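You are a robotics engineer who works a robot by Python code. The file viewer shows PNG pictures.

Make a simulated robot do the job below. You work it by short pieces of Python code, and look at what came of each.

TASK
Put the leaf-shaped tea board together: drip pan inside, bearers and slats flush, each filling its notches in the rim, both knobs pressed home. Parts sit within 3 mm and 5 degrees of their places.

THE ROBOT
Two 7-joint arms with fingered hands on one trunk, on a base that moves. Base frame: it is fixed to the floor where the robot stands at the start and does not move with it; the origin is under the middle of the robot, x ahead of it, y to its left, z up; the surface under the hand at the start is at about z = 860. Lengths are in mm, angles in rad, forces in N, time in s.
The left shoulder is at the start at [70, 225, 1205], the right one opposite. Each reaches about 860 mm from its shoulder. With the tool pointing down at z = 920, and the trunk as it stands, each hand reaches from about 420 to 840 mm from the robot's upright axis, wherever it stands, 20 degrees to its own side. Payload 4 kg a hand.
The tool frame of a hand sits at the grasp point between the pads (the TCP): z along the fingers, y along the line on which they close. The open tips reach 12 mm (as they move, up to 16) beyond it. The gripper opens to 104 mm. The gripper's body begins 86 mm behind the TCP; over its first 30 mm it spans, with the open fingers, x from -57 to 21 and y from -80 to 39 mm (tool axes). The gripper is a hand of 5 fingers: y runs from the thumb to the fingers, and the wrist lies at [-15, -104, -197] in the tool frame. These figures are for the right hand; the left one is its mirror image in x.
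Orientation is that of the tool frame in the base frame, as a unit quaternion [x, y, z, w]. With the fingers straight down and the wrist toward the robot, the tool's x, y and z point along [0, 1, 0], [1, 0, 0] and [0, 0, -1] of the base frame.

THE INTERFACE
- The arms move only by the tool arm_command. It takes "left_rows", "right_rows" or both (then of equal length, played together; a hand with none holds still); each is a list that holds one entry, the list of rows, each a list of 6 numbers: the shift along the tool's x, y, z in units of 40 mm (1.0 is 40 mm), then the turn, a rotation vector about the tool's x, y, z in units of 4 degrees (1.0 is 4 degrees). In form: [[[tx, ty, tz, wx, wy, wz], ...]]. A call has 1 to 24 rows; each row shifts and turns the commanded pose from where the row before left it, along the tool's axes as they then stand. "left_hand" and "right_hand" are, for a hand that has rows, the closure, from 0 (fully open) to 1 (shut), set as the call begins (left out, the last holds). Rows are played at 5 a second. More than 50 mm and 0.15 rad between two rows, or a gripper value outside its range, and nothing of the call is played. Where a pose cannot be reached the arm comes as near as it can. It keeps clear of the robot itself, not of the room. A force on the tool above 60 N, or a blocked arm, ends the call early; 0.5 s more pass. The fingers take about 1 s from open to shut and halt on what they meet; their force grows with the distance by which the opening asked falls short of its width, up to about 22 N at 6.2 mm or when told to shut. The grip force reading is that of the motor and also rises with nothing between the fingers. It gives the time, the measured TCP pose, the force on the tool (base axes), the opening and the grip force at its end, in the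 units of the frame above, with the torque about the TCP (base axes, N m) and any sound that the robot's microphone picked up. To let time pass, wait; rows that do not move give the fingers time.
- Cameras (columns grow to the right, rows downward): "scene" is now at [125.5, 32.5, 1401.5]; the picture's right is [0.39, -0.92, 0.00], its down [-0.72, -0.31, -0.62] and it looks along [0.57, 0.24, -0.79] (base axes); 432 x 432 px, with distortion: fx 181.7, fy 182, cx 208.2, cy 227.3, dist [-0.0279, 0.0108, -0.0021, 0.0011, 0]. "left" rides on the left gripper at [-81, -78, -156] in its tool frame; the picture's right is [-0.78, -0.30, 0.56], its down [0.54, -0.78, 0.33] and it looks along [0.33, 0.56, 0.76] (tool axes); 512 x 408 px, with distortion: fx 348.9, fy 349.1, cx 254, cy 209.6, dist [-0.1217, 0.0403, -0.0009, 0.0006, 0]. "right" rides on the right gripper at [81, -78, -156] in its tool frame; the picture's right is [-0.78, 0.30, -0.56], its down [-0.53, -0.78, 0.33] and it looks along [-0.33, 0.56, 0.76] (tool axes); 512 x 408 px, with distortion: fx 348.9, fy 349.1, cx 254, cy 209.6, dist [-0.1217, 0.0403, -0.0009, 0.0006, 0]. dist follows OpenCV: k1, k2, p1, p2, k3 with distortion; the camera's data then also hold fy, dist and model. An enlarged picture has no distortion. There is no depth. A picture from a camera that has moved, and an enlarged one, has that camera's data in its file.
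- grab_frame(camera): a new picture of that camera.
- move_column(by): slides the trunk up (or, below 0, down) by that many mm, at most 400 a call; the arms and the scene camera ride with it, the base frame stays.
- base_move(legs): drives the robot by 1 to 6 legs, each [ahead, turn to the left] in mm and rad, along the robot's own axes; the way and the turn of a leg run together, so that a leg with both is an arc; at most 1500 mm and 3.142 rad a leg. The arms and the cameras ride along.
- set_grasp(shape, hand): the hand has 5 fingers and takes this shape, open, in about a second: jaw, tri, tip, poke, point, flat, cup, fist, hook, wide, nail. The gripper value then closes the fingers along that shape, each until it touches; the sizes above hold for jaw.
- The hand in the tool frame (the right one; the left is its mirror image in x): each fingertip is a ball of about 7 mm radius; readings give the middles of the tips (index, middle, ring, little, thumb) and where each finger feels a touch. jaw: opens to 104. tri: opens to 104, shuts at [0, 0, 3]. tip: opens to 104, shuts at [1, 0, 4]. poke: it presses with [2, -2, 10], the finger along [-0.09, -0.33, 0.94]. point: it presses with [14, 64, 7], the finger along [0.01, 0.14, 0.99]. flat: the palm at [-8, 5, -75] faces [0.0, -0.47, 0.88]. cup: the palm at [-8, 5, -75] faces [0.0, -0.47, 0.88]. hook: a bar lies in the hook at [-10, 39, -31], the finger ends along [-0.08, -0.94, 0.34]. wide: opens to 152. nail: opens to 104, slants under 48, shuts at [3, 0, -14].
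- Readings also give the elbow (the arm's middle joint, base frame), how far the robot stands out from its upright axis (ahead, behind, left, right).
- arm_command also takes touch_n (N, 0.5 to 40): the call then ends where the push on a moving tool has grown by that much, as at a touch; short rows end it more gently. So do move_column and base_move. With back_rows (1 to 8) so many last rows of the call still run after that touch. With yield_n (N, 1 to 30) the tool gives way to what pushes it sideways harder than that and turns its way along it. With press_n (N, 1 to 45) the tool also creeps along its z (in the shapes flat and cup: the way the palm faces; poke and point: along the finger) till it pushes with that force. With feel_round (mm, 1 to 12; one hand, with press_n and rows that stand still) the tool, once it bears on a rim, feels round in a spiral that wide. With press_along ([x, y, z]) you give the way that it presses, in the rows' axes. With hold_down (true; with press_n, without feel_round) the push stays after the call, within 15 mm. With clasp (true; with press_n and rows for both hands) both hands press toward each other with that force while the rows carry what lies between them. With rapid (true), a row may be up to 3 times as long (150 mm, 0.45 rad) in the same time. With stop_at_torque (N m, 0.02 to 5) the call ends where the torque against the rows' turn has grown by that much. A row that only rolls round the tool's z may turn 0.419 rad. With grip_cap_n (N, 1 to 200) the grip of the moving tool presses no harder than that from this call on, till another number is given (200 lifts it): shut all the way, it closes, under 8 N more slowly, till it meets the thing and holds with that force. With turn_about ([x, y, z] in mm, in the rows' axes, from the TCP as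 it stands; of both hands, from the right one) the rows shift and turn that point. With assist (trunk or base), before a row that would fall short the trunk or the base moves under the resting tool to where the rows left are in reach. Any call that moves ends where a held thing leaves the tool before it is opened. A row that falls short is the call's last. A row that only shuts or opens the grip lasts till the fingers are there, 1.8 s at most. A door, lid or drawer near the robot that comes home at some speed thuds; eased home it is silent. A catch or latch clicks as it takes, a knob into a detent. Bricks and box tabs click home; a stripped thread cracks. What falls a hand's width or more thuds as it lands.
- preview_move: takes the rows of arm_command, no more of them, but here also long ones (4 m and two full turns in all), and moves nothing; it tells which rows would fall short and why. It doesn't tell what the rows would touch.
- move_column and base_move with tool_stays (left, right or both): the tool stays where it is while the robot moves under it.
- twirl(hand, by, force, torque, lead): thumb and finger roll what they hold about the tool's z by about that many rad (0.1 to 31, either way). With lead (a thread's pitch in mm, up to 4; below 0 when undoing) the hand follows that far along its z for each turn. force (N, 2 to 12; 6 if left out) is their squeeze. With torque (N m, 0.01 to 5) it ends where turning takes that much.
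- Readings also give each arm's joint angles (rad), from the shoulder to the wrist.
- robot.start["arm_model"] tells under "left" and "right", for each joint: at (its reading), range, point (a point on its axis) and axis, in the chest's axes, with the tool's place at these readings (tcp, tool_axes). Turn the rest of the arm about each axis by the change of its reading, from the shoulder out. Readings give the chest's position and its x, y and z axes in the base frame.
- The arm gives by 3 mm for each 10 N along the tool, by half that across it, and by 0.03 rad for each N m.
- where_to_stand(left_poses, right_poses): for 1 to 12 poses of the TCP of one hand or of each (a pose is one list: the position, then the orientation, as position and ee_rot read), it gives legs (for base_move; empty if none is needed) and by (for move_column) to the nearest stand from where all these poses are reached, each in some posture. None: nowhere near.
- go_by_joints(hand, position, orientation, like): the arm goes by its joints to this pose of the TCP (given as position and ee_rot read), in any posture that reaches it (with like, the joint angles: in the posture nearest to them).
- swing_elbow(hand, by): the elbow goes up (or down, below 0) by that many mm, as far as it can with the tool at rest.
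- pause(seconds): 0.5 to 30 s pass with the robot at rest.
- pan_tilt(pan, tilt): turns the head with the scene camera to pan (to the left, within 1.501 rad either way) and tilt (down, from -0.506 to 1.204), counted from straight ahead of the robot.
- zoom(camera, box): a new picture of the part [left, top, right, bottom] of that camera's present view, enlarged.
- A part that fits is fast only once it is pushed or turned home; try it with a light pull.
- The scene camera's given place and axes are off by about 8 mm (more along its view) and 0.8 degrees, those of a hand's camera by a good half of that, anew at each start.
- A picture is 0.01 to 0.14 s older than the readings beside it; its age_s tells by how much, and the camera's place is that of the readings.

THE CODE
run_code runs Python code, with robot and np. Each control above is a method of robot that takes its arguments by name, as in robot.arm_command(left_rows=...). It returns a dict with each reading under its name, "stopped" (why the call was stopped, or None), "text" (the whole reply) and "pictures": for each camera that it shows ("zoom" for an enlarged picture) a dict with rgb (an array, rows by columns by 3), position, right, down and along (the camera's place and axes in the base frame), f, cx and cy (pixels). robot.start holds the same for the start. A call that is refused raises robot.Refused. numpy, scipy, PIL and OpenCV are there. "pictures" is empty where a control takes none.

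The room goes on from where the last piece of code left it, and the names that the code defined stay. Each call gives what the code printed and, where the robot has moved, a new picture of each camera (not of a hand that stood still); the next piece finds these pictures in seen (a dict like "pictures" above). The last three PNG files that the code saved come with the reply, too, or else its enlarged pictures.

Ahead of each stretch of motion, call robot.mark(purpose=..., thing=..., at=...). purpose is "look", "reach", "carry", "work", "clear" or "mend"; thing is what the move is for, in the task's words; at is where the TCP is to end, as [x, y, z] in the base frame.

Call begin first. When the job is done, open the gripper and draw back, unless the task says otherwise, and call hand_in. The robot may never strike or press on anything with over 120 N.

Request:
begin()

```text
The code runs in /workdir/runs/start0.
clock: 0.0
left_position: [408.4, 454.7, 1152.6]
left_ee_rot: [0.707, 0.707, 0.0, 0.0]
left_contact_force: [0.2, 0.0, 0.1]
left_ft_torque: [-0.01, 0.04, 0.03]
left_grip_width: 103.7
left_gripper_force: 0.1
left_shape: jaw
left_fingertips: [[-5.9, 57.8, 3.0], [10.9, 59.6, 3.7], [27.1, 59.9, 0.0], [43.1, 56.0, -18.4], [-0.1, -58.8, 2.1]]
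left_joint angles: [0.019, 1.337, 0.686, 2.047, 1.424, -1.696, 0.325]
left_elbow: [88.3, 552.2, 1140.7]
right_position: [440.4, 29.7, 1156.3]
right_ee_rot: [0.707, 0.707, -0.001, 0.001]
right_contact_force: [0.4, -0.2, 0.6]
right_ft_torque: [0.0, 0.01, -0.02]
right_grip_width: 103.9
right_gripper_force: 0.0
right_shape: jaw
right_fingertips: [[5.9, 58.3, 3.4], [-11.6, 58.9, 3.5], [-27.8, 59.0, 0.1], [-42.9, 56.9, -18.5], [-0.2, -58.7, 2.6]]
right_joint angles: [1.662, 0.192, -1.166, 1.974, 1.138, -2.011, 1.571]
right_elbow: [393.4, -269.6, 1240.0]
trunk travel left (down, up): [-700.0, 240.0]
robot x, y, heading: [0.0, -2.0, -0.006]
stands out: [516.0, 270.0, 617.0, 339.0]
chest position: [-0.2, 0.3, 1204.7]
chest axes: [[1.0, 0.0, -0.0002], [0.0, 1.0, -0.0002], [0.0002, 0.0002, 1.0]]
head pan, tilt: [0.405, 0.904]
at 0 s; pictures: scene, right, left
```

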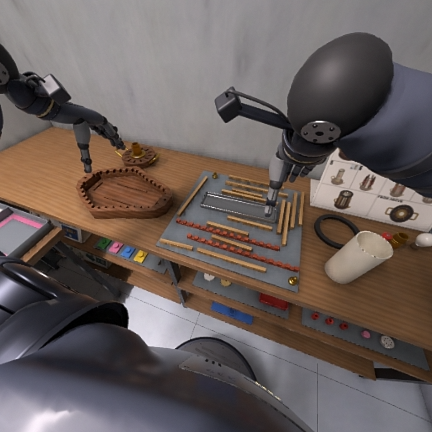

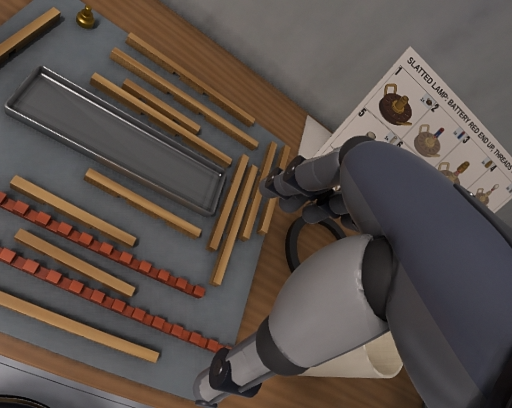

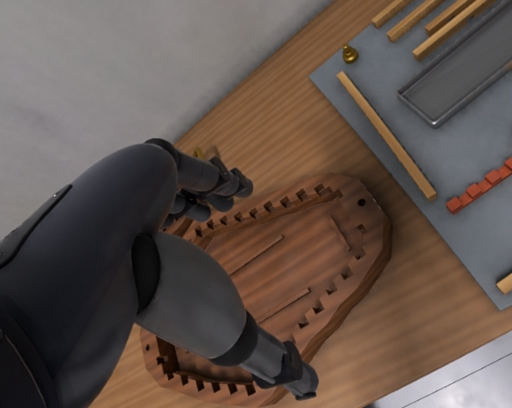

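```python
import json
print({k:v for k,v in robot.start.items() if k not in ('pictures','text')})
for k,p in robot.start['pictures'].items():
    print(k,{a:b for a,b in p.items() if a!='rgb'})
z=robot.zoom(camera='scene',box=[70,130,180,240])
z2=robot.zoom(camera='scene',box=[150,160,310,320])
for zz in (z,z2):
    for k,p in zz['pictures'].items():
        print(k,p['rgb'].shape,{a:b for a,b in p.items() if a!='rgb'})
```

```text
{'stopped': None, 'clock': 0.0, 'left_position': [408.4, 454.7, 1152.6], 'left_ee_rot': [0.707, 0.707, 0.0, 0.0], 'left_contact_force': [0.2, 0.0, 0.1], 'left_ft_torque': [-0.01, 0.04, 0.03], 'left_grip_width': 103.7, 'left_gripper_force': 0.1, 'left_shape': 'jaw', 'left_fingertips': [[-5.9, 57.8, 3.0], [10.9, 59.6, 3.7], [27.1, 59.9, 0.0], [43.1, 56.0, -18.4], [-0.1, -58.8, 2.1]], 'left_joint angles': [0.019, 1.337, 0.686, 2.047, 1.424, -1.696, 0.325], 'left_elbow': [88.3, 552.2, 1140.7], 'right_position': [440.4, 29.7, 1156.3], 'right_ee_rot': [0.707, 0.707, -0.001, 0.001], 'right_contact_force': [0.4, -0.2, 0.6], 'right_ft_torque': [0.0, 0.01, -0.02], 'right_grip_width': 103.9, 'right_gripper_force': 0.0, 'right_shape': 'jaw', 'right_fingertips': [[5.9, 58.3, 3.4], [-11.6, 58.9, 3.5], [-27.8, 59.0, 0.1], [-42.9, 56.9, -18.5], [-0.2, -58.7, 2.6]], 'right_joint angles': [1.662, 0.192, -1.166, 1.974, 1.138, -2.011, 1.571], 'right_elbow': [393.4, -269.6, 1240.0], 'trunk travel left (down, up)': [-700.0, 240.0], 'robot x, y, heading': [0.0, -2.0, -0.006], 'stands out': [516.0, 270.0, 617.0, 339.0], 'chest position': [-0.2, 0.3, 1204.7], 'chest axes': [[1.0, 0.0, -0.0002], [0.0, 1.0, -0.0002], [0.0002, 0.0002, 1.0]], 'head pan, tilt': [0.405, 0.904], 'arm_model': {'left': {'at': [0.0185, 1.33745, 0.68574, 2.04727, 1.42384, -1.69646, 0.32393], 'range':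 [[-1.15192, 2.96706], [-0.40143, 2.56563], [-2.56563, 2.56563], [0.03491, 2.51327], [-2.86234, 2.86234], [-2.00713, 2.00713], [-3.00197, 3.00197]], 'point': [[69.8, 154.8, 0.1], [69.8, 224.8, 0.1], [70.2, 321.1, -22.7], [86.5, 548.8, -63.5], [160.6, 536.0, 4.3], [302.9, 469.3, 144.7], [336.0, 469.3, 100.8]], 'axis': [[0.0, -1.0, -0.0002], [0.9998, 0.0, 0.0187], [-0.0043, -0.973, 0.2309], [0.6472, -0.1788, -0.741], [-0.6754, 0.3163, -0.6662], [-0.2549, -0.9478, -0.1915], [-0.6019, 0.0005, 0.7985]], 'slides': [False, False, False, False, False, False, False], 'tcp': [407.4, 454.2, -52.5], 'tool_axes': [[0.0008, 1.0, -0.0001], [1.0, -0.0008, 0.0002], [0.0002, -0.0001, -1.0]]}, 'right': {'at': [1.6619, 0.19251, -1.16623, 1.97432, 1.13708, -2.0101, 1.57027], 'range': [[-1.15192, 2.96706], [-0.40143, 2.56563], [-2.56563, 2.56563], [0.03491, 2.51327], [-2.86234, 2.86234], [-2.00713, 2.00713], [-3.00197, 3.00197]], 'point': [[69.8, -155.2, 0.0], [69.8, -225.2, 0.0], [166.6, -244.2, 8.9], [395.1, -270.4, 37.7], [388.8, -177.0, 76.3], [334.9, 13.7, 148.1], [368.0, 13.7, 104.1]], 'axis': [[0.0, -1.0, -0.0002], [0.0912, 0.0002, -0.9958], [0.9774, -0.1914, 0.0895], [-0.1588, -0.3866, 0.9085], [-0.2558, 0.9049, 0.3403], [0.7986, -0.0006, 0.6019], [0.6019, 0.0005, -0.7986]], 'slides': [False, False, False, False, False, False, False], 'tcp': [439.4, 28.8, -49.2], 'tool_axes': [[-0.0002, 1.0, 0.0005], [1.0, 0.0002, 0.0001], [0.0001, 0.0005, -1.0]]}}}
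scene {'position': array([ 125.5,   32.5, 1401.5]), 'right': array([ 3.940e-01, -9.191e-01,  1.000e-04]), 'down': array([-0.722 , -0.3096, -0.6188]), 'along': array([ 0.5688,  0.2437, -0.7855]), 'f': 181.7, 'cx': 208.2, 'cy': 227.3, 'fy': 182.0, 'dist': array([-0.0279,  0.0108, -0.0021,  0.0011,  0.    ]), 'model': 'radial', 'age_s': 0.046}
right {'position': array([ 362.4,  110.4, 1309.8]), 'right': array([ 0.2969, -0.7762,  0.5563]), 'down': array([-0.776 , -0.5356, -0.3332]), 'along': array([ 0.5566, -0.3327, -0.7613]), 'f': 348.9, 'cx': 254.0, 'cy': 209.6, 'fy': 349.1, 'dist': array([-0.1217,  0.0403, -0.0009,  0.0006,  0.    ]), 'model': 'radial', 'age_s': 0.048}
left {'position': array([ 331.9,  374.1, 1309. ]), 'right': array([-0.296 , -0.7757, -0.5573]), 'down': array([-0.7759,  0.5356, -0.3334]), 'along': array([ 0.5571,  0.3337, -0.7605]), 'f': 348.9, 'cx': 254.0, 'cy': 209.6, 'fy': 349.1, 'dist': array([-0.1217,  0.0403, -0.0009,  0.0006,  0.    ]), 'model': 'radial', 'age_s': 0.028}
zoom (432, 432, 3) {'position': array([ 125.5,   32.5, 1401.5]), 'right': array([ 3.940e-01, -9.191e-01,  1.000e-04]), 'down': array([-0.722 , -0.3096, -0.6188]), 'along': array([ 0.5688,  0.2437, -0.7855]), 'f': 699.1, 'cx': 540.7, 'cy': 380.0, 'age_s': 0.046}
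zoom (432, 432, 3) {'position': array([ 125.5,   32.5, 1401.5]), 'right': array([ 3.940e-01, -9.191e-01,  1.000e-04]), 'down': array([-0.722 , -0.3096, -0.6188]), 'along': array([ 0.5688,  0.2437, -0.7855]), 'f': 484.5, 'cx': 157.1, 'cy': 180.6, 'age_s': 0.046}
at 0 s; pictures: 002_zoom.png, 003_zoom.png
```

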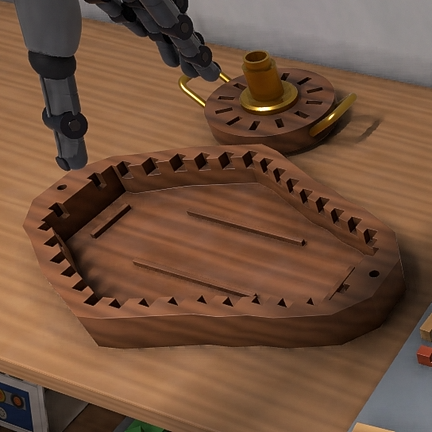

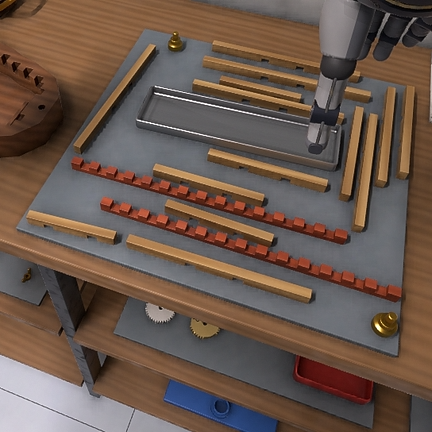

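```python
import cv2, os
from PIL import Image
def Z(cam,box):
    r=robot.zoom(camera=cam,box=list(box))
    return r['pictures']['zoom']
def save(img,name,scale=1):
    im=Image.fromarray(np.ascontiguousarray(img))
    if scale!=1: im=im.resize((int(im.width*scale),int(im.height*scale)),Image.LANCZOS)
    im.save(name)
zs1=Z('scene',[72,158,132,218]); zs2=Z('scene',[120,160,180,220])
zl1=Z('left',[250,160,410,288])
save(zs1['rgb'],'a.png',2);save(zs2['rgb'],'b.png',2);save(zl1['rgb'],'c.png',2)
print(os.getcwd(), zl1['rgb'].shape)
```

```text
/workdir/runs/start0 (410, 512, 3)
at 0 s; pictures: a.png, b.png, c.png
```

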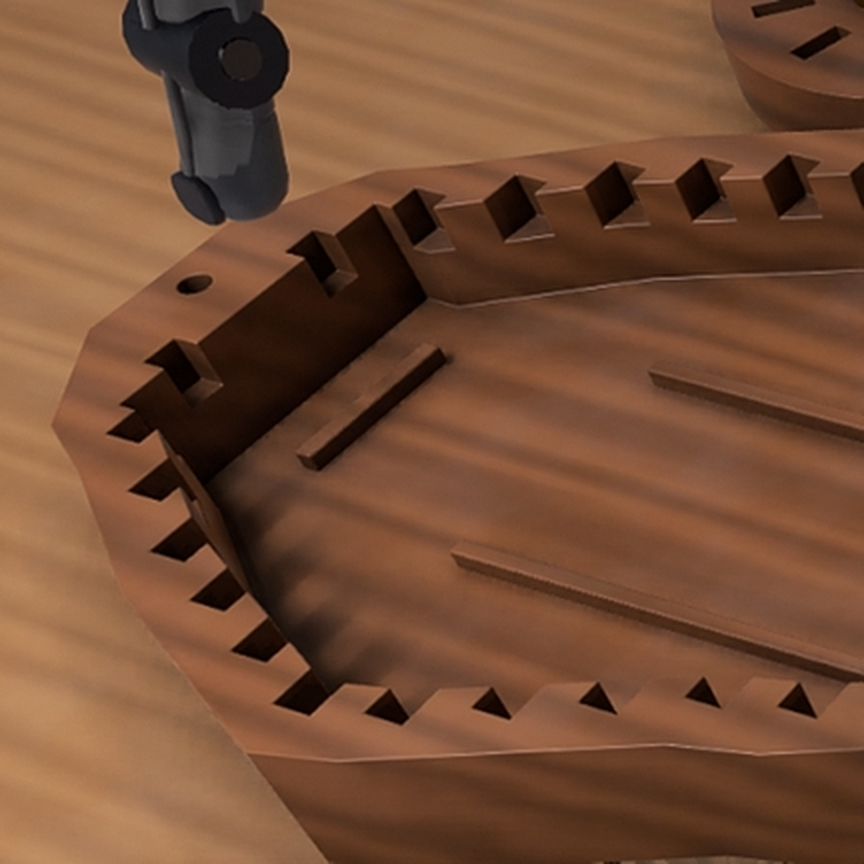

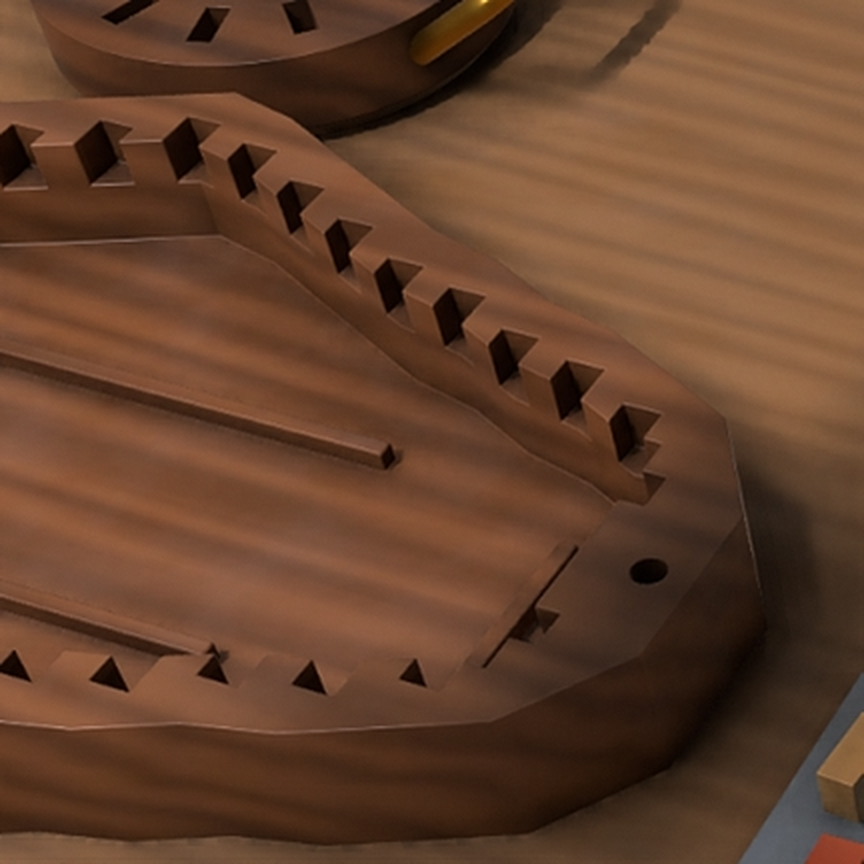

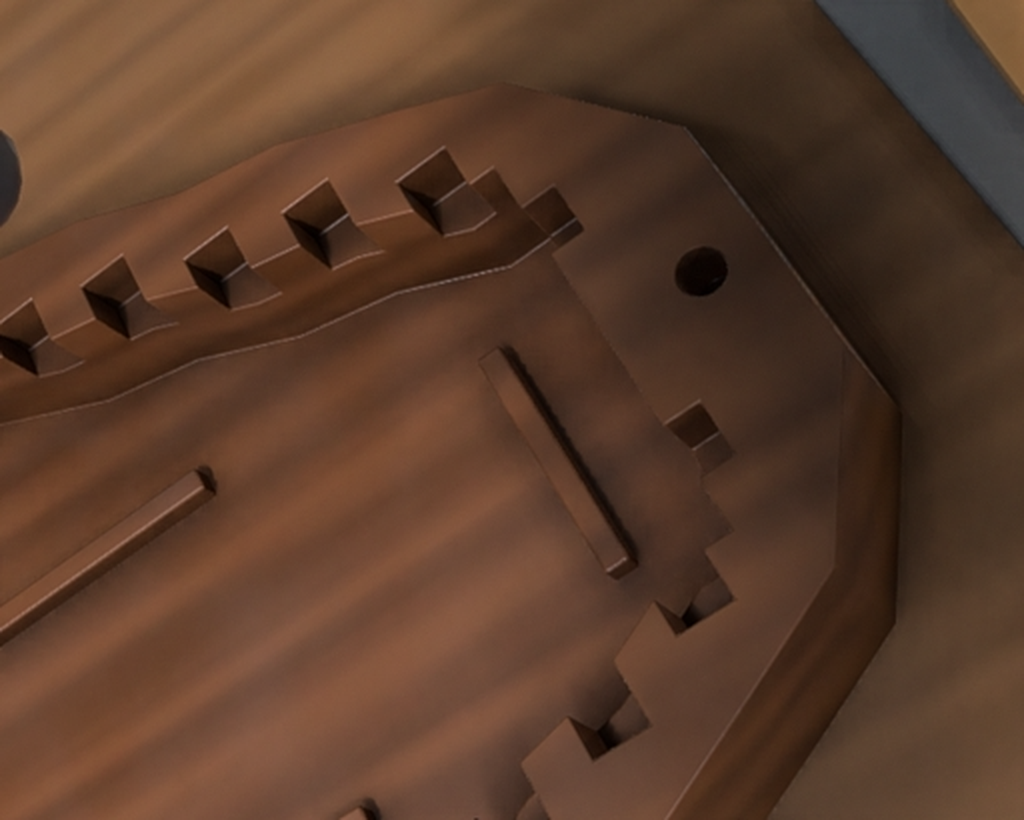

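```python
import pickle, time
from scipy.spatial.transform import Rotation as Rot
def proj(p,X):
    X=np.asarray(X,float); d=X-p['position']
    x=d@p['right'];y=d@p['down'];z=d@p['along']
    a=x/z;b=y/z
    if 'dist' in p and p.get('dist') is not None:
        k1,k2,p1,p2,k3=p['dist']; r2=a*a+b*b; rad=1+k1*r2+k2*r2**2+k3*r2**3
        a,b=a*rad+2*p1*a*b+p2*(r2+2*a*a), b*rad+p1*(r2+2*b*b)+2*p2*a*b
    return np.stack([p['f']*a+p['cx'],p.get('fy',p['f'])*b+p['cy']],-1),z
def ray(p,uv):
    uv=np.asarray(uv,float)
    a=(uv[...,0]-p['cx'])/p['f'];b=(uv[...,1]-p['cy'])/p.get('fy',p['f'])
    if 'dist' in p and p.get('dist') is not None:
        k1,k2,p1,p2,k3=p['dist'];a0,b0=a.copy(),b.copy()
        for _ in range(20):
            r2=a*a+b*b; rad=1+k1*r2+k2*r2**2+k3*r2**3
            a,b=(a0-2*p1*a*b-p2*(r2+2*a*a))/rad,(b0-p1*(r2+2*b*b)-2*p2*a*b)/rad
    d=a[...,None]*p['right']+b[...,None]*p['down']+p['along']
    return d/np.linalg.norm(d,axis=-1,keepdims=True)
def onz(p,uv,z):
    d=ray(p,uv); t=(z-p['position'][2])/d[...,2]
    return p['position']+d*t[...,None]
def tiles(cam,box,n,step=None):
    # n: tile width in px
    W,H=(432,432) if cam=='scene' else (512,408)
    w=n;h=int(round(n*H/W))
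    xs=np.linspace(box[0],box[2]-w,max(1,int(np.ceil((box[2]-box[0]-w)/(w*0.85)))+1))
    ys=np.linspace(box[1],box[3]-h,max(1,int(np.ceil((box[3]-box[1]-h)/(h*0.85)))+1))
    out=[]
    for y in ys:
        for x in xs:
            out.append(Z(cam,[int(x),int(y),int(x)+w,int(y)+h]))
    return out
def ortho(ts,xr,yr,z,s=2.0):
    # image: up = +x, left = +y ; s px/mm
    xs=np.arange(xr[1],xr[0],-1/s); ys=np.arange(yr[1],yr[0],-1/s)
    X=np.stack(list(np.meshgrid(xs,ys,indexing='ij'))+[np.full((len(xs),len(ys)),float(z))],-1)
    return sample(ts,X)
def sample(ts,X):
    out=np.zeros(X.shape[:2]+(3,),np.uint8); best=np.zeros(X.shape[:2])
    for p in ts:
        uv,zz=proj(p,X); H,W=p['rgb'].shape[:2]
        m=np.minimum(np.minimum(uv[...,0],W-1-uv[...,0]),np.minimum(uv[...,1],H-1-uv[...,1]))
        m[zz<=0]=-1
        sel=m>best
        if not sel.any(): continue
        im=cv2.remap(p['rgb'],uv[...,0].astype(np.float32),uv[...,1].astype(np.float32),cv2.INTER_CUBIC)
        out[sel]=im[sel]; best[sel]=m[sel]
    return out
def grid(img,xr,yr,s,step=20):
    img=img.copy()
    for x in np.arange(np.ceil(xr[0]/step)*step,xr[1],step):
        r=int(round((xr[1]-x)*s)); cv2.line(img,(0,r),(12,r),(255,255,0),1); cv2.putText(img,str(int(x)),(14,r+4),cv2.FONT_HERSHEY_SIMPLEX,0.38,(255,255,0),1,cv2.LINE_AA)
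        for y in np.arange(np.ceil(yr[0]/step)*step,yr[1],step):
            c=int(round((yr[1]-y)*s)); cv2.circle(img,(c,r),1,(0,255,255),-1)
    for y in np.arange(np.ceil(yr[0]/step)*step,yr[1],step):
        c=int(round((yr[1]-y)*s)); cv2.line(img,(c,0),(c,10),(255,255,0),1); cv2.putText(img,str(int(y)),(c-10,22),cv2.FONT_HERSHEY_SIMPLEX,0.38,(255,255,0),1,cv2.LINE_AA)
    return img
t0=time.time()
TS0=tiles('scene',[65,135,320,305],72)
print(len(TS0),time.time()-t0)
TR0=tiles('right',[0,0,320,408],86)
TL0=tiles('left',[120,0,512,408],86)
print(len(TR0),len(TL0),time.time()-t0)
xr=(340,800);yr=(-80,360)
save(grid(ortho(TS0,xr,yr,870,2.4),xr,yr,2.4),'a.png')
save(grid(ortho(TR0,xr,yr,870,2.4),xr,yr,2.4),'b.png')
xr=(340,720);yr=(280,720)
save(grid(ortho(TS0,xr,yr,900,2.4),xr,yr,2.4),'c.png')
```

```text
12 9.59294581413269
35 42 70.30699181556702
at 0 s; pictures: a.png, b.png, c.png
```

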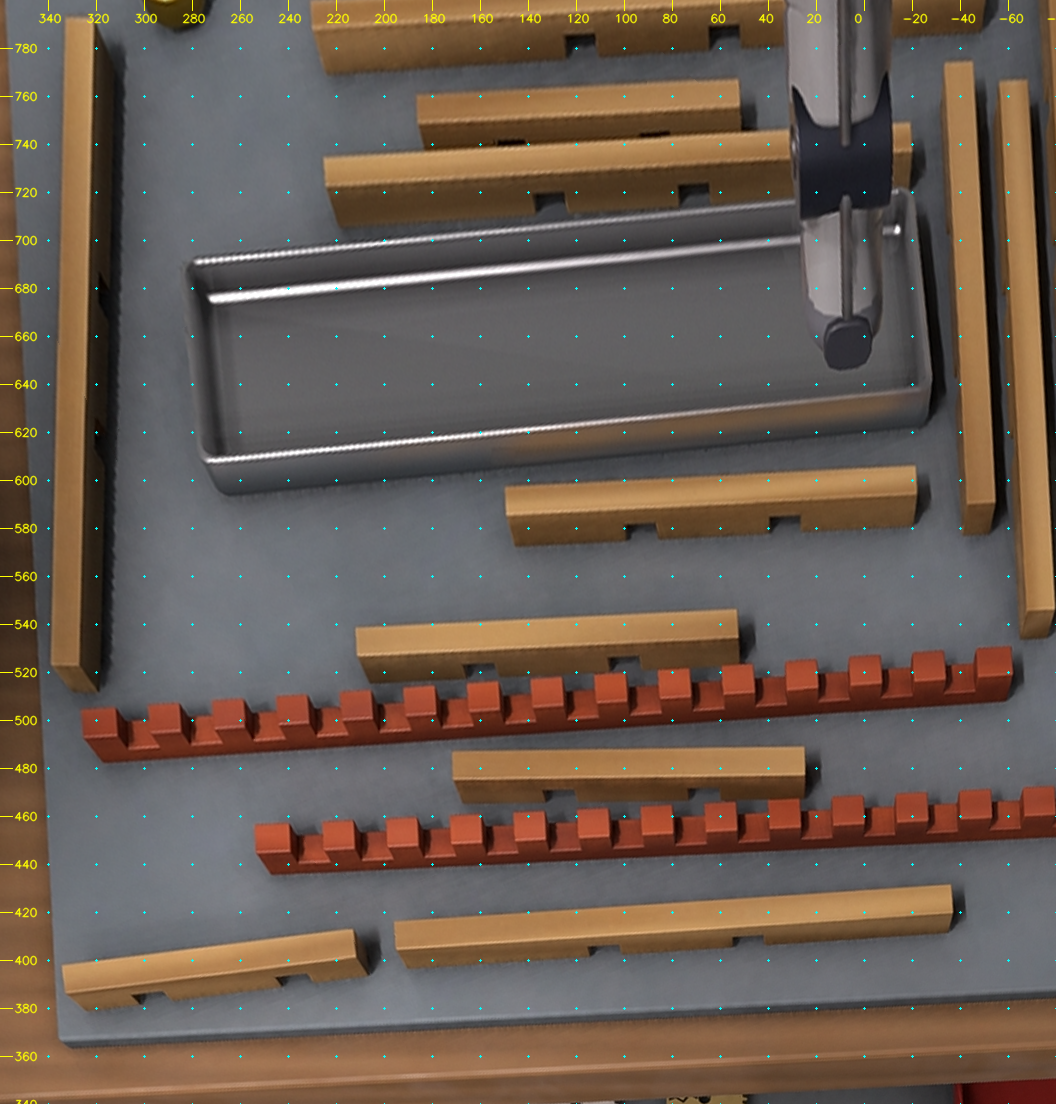

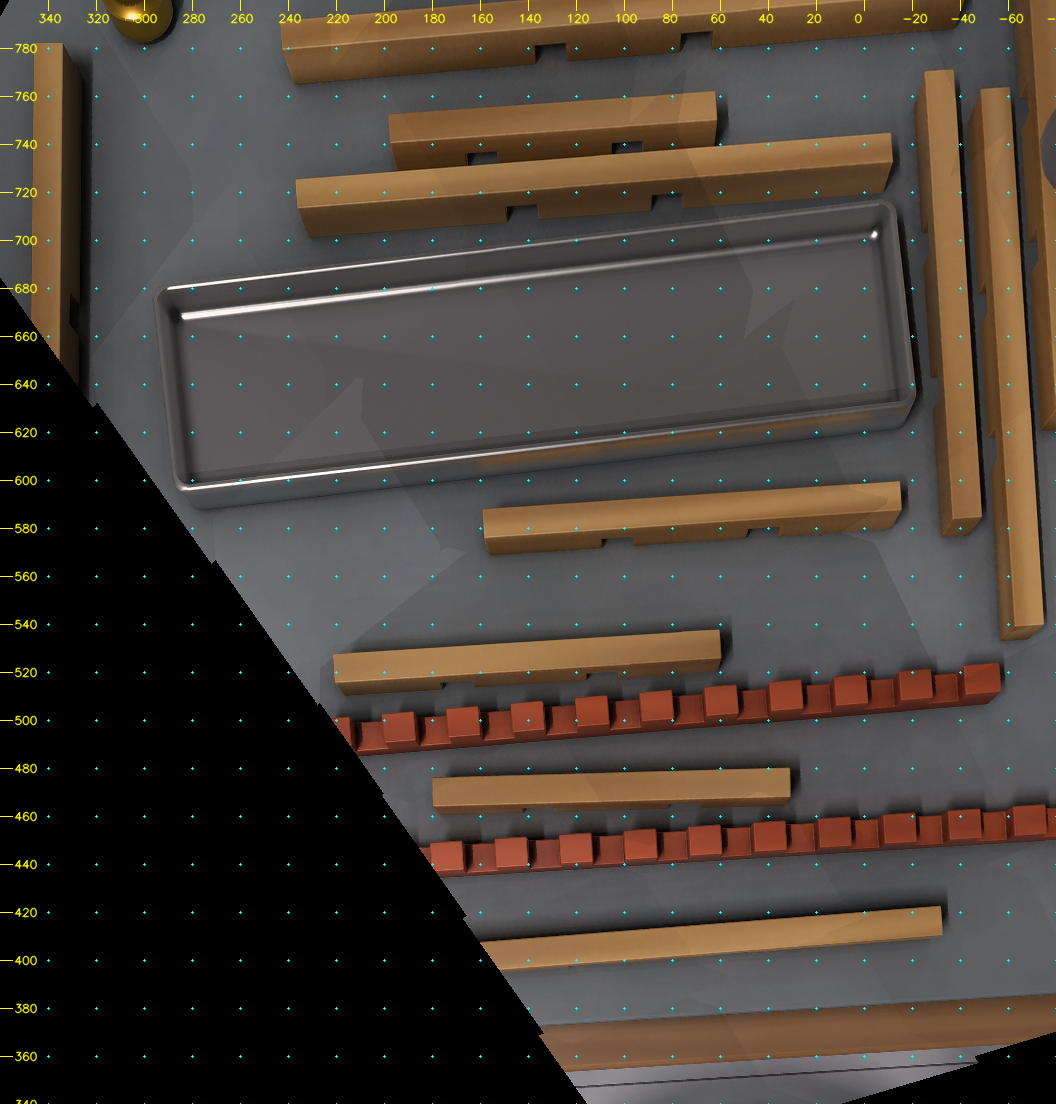

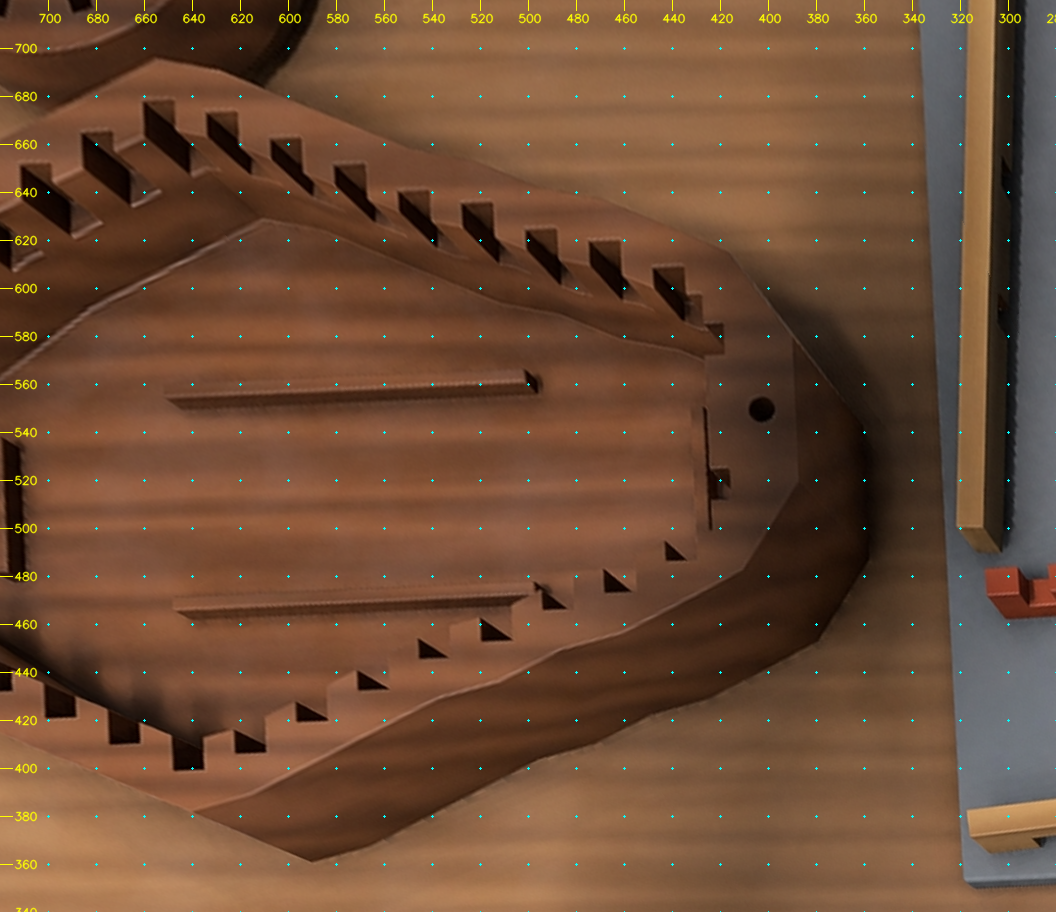

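```python
xr=(340,900);yr=(-160,380)
save(grid(ortho(TS0,xr,yr,880,2.0),xr,yr,2.0),'a.png')
xr=(340,720);yr=(340,840)
save(grid(ortho(TS0,xr,yr,905,2.4),xr,yr,2.4),'b.png')
save(grid(ortho(TL0,xr,yr,905,2.4),xr,yr,2.4),'c.png')
```

```text
at 0 s; pictures: a.png, b.png, c.png
```

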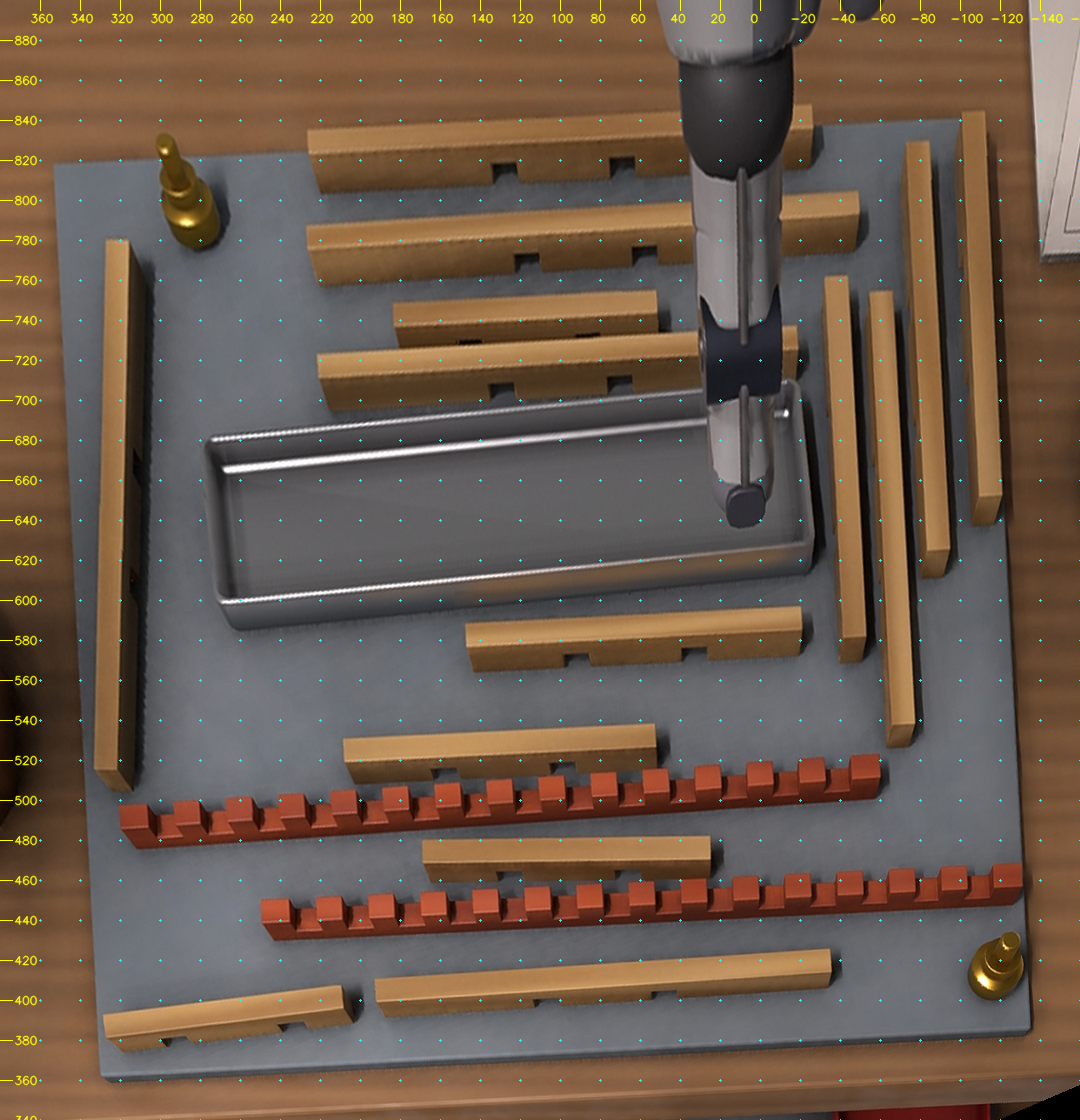

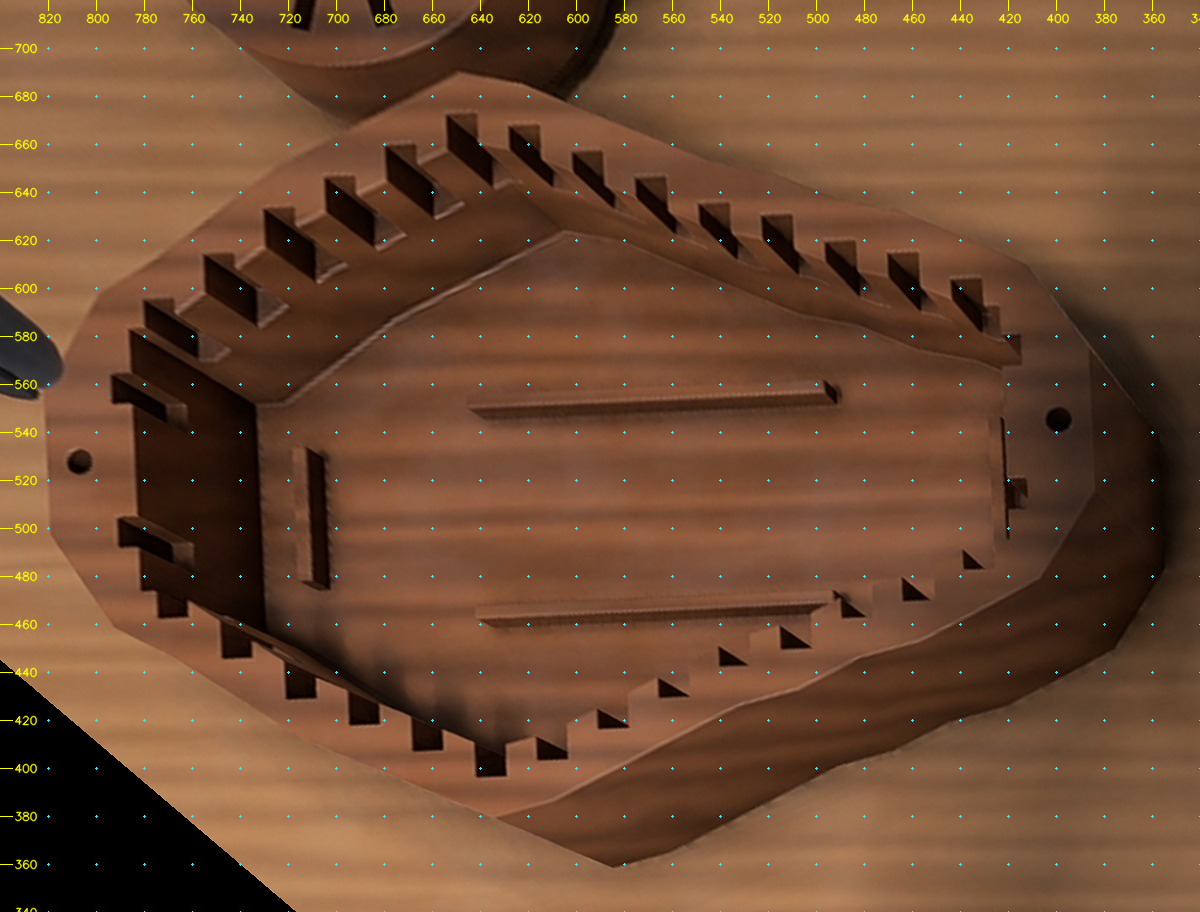

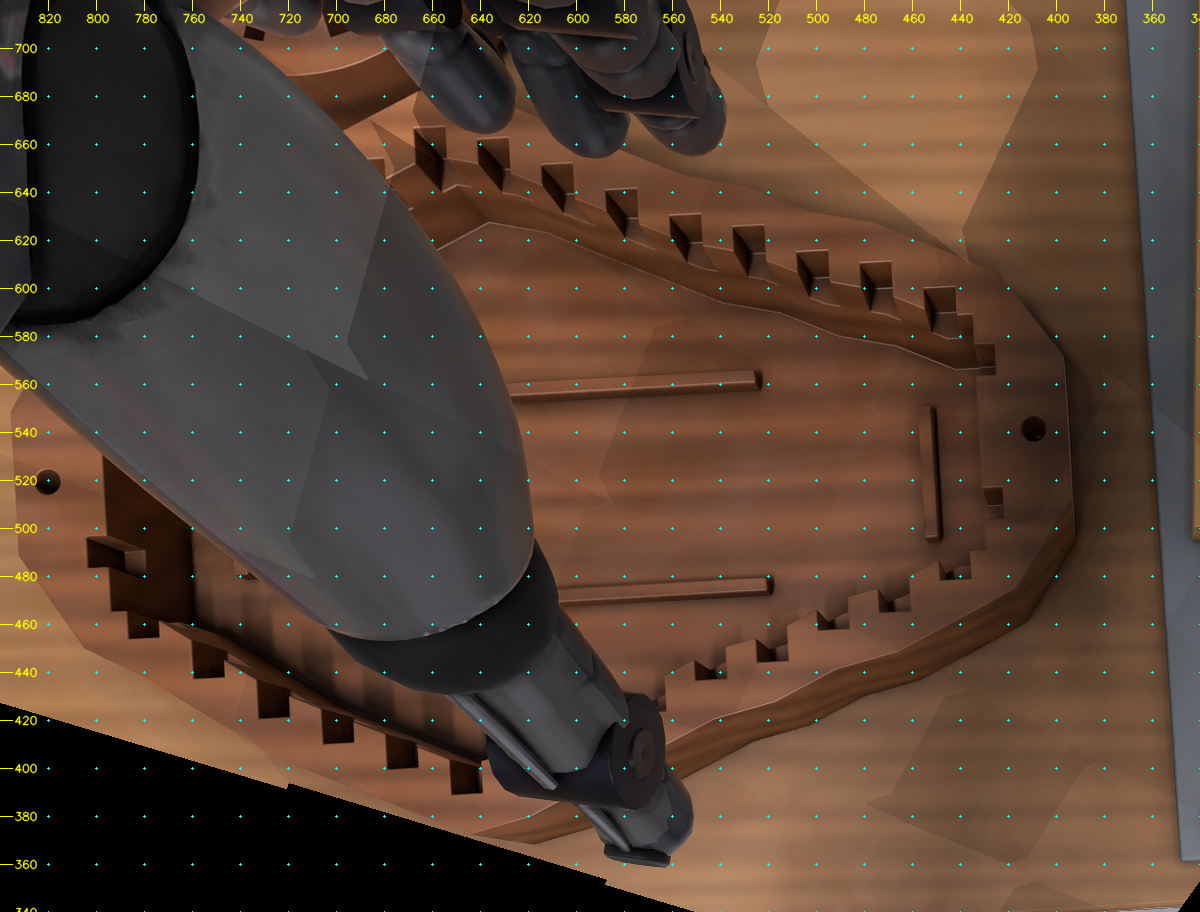

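```python
a=Z('scene',[205,165,225,185]); b=Z('scene',[283,270,303,290]); c=Z('right',[60,0,110,40]); d=Z('left',[325,33,375,73])
im=np.zeros((432+410,1024,3),np.uint8)
im[:432,:432]=a['rgb'];im[:432,512:944]=b['rgb'];im[432:432+c['rgb'].shape[0],:512]=c['rgb'];im[432:432+d['rgb'].shape[0],512:]=d['rgb']
save(im,'a.png')
e=Z('scene',[290,130,432,272]); save(e['rgb'],'b.png',2)
save(robot.start['pictures']['scene']['rgb'],'c.png',2.5)
```

```text
at 0 s; pictures: a.png, b.png, c.png
```

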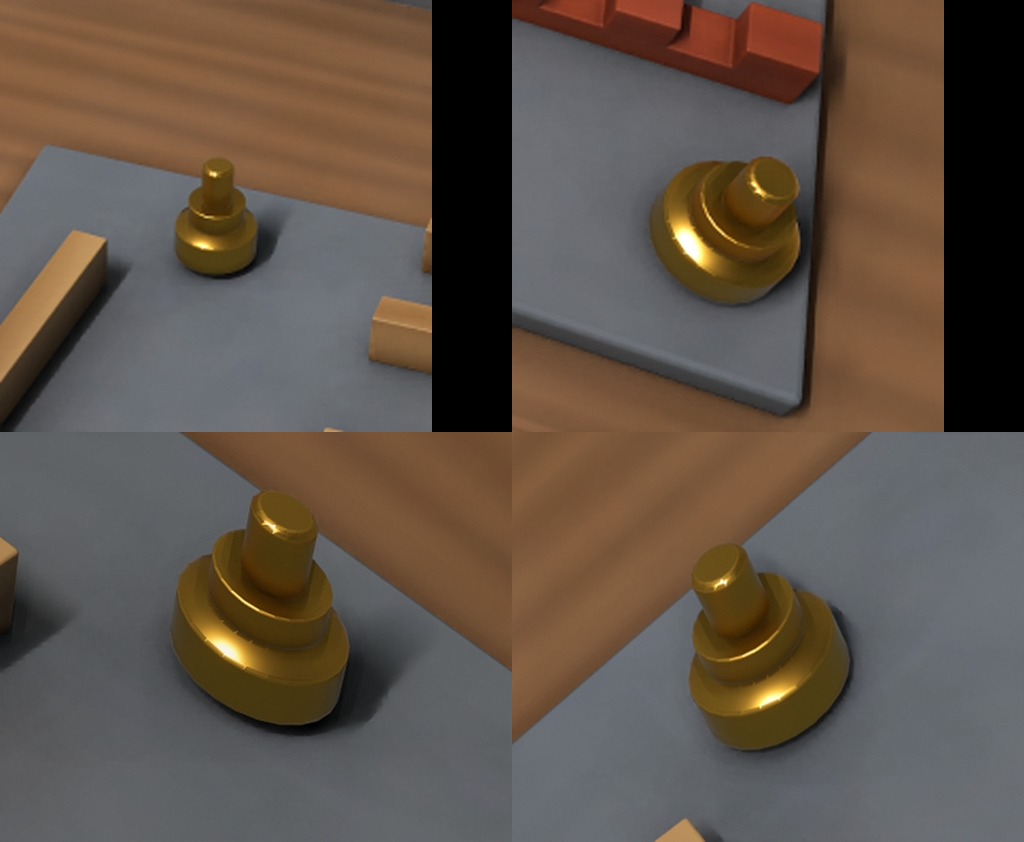

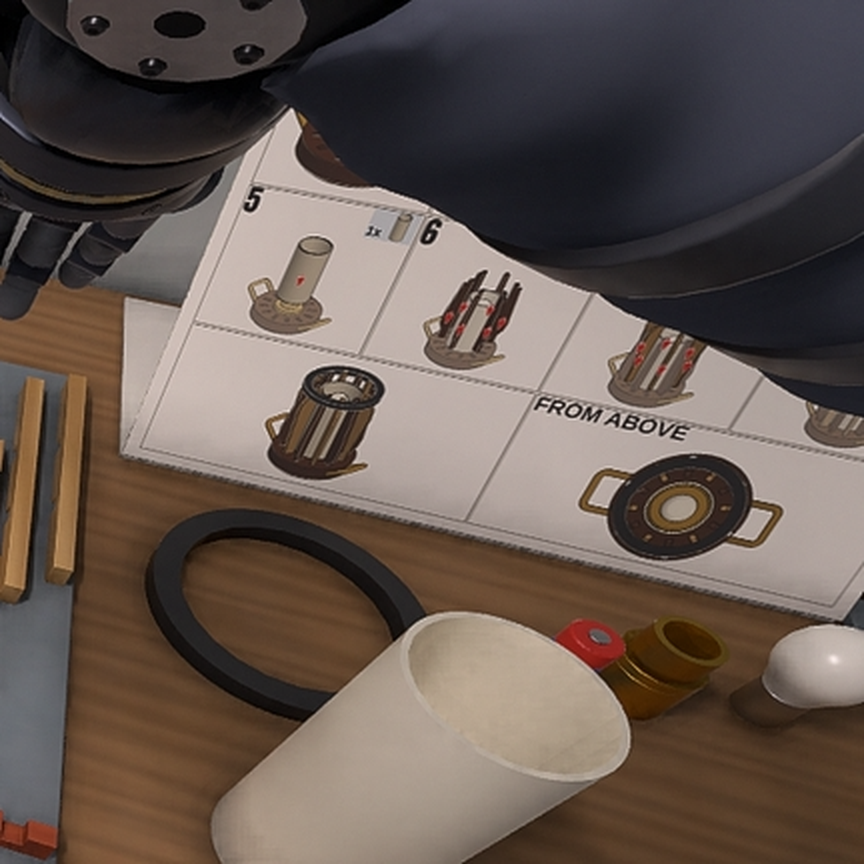

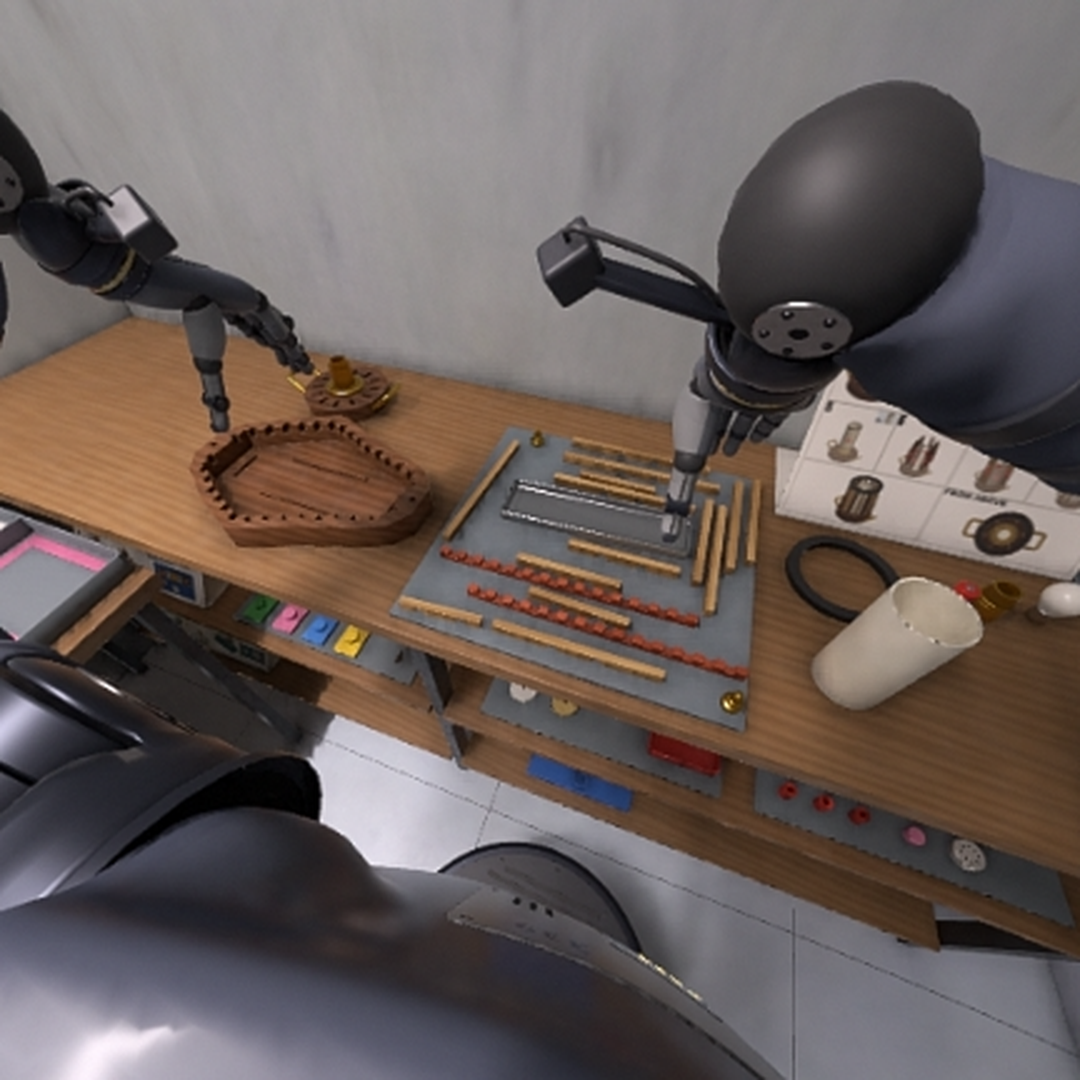

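```python
xr=(460,640);yr=(385,535)
save(grid(ortho(TL0,xr,yr,905,6),xr,yr,6,10),'a.png')
xr=(420,620);yr=(-80,120)
save(grid(ortho(TR0,xr,yr,880,5),xr,yr,5,10),'b.png')
xr=(360,540);yr=(150,350)
save(grid(ortho(TS0,xr,yr,880,5),xr,yr,5,10),'c.png')
```

```text
at 0 s; pictures: a.png, b.png, c.png
```

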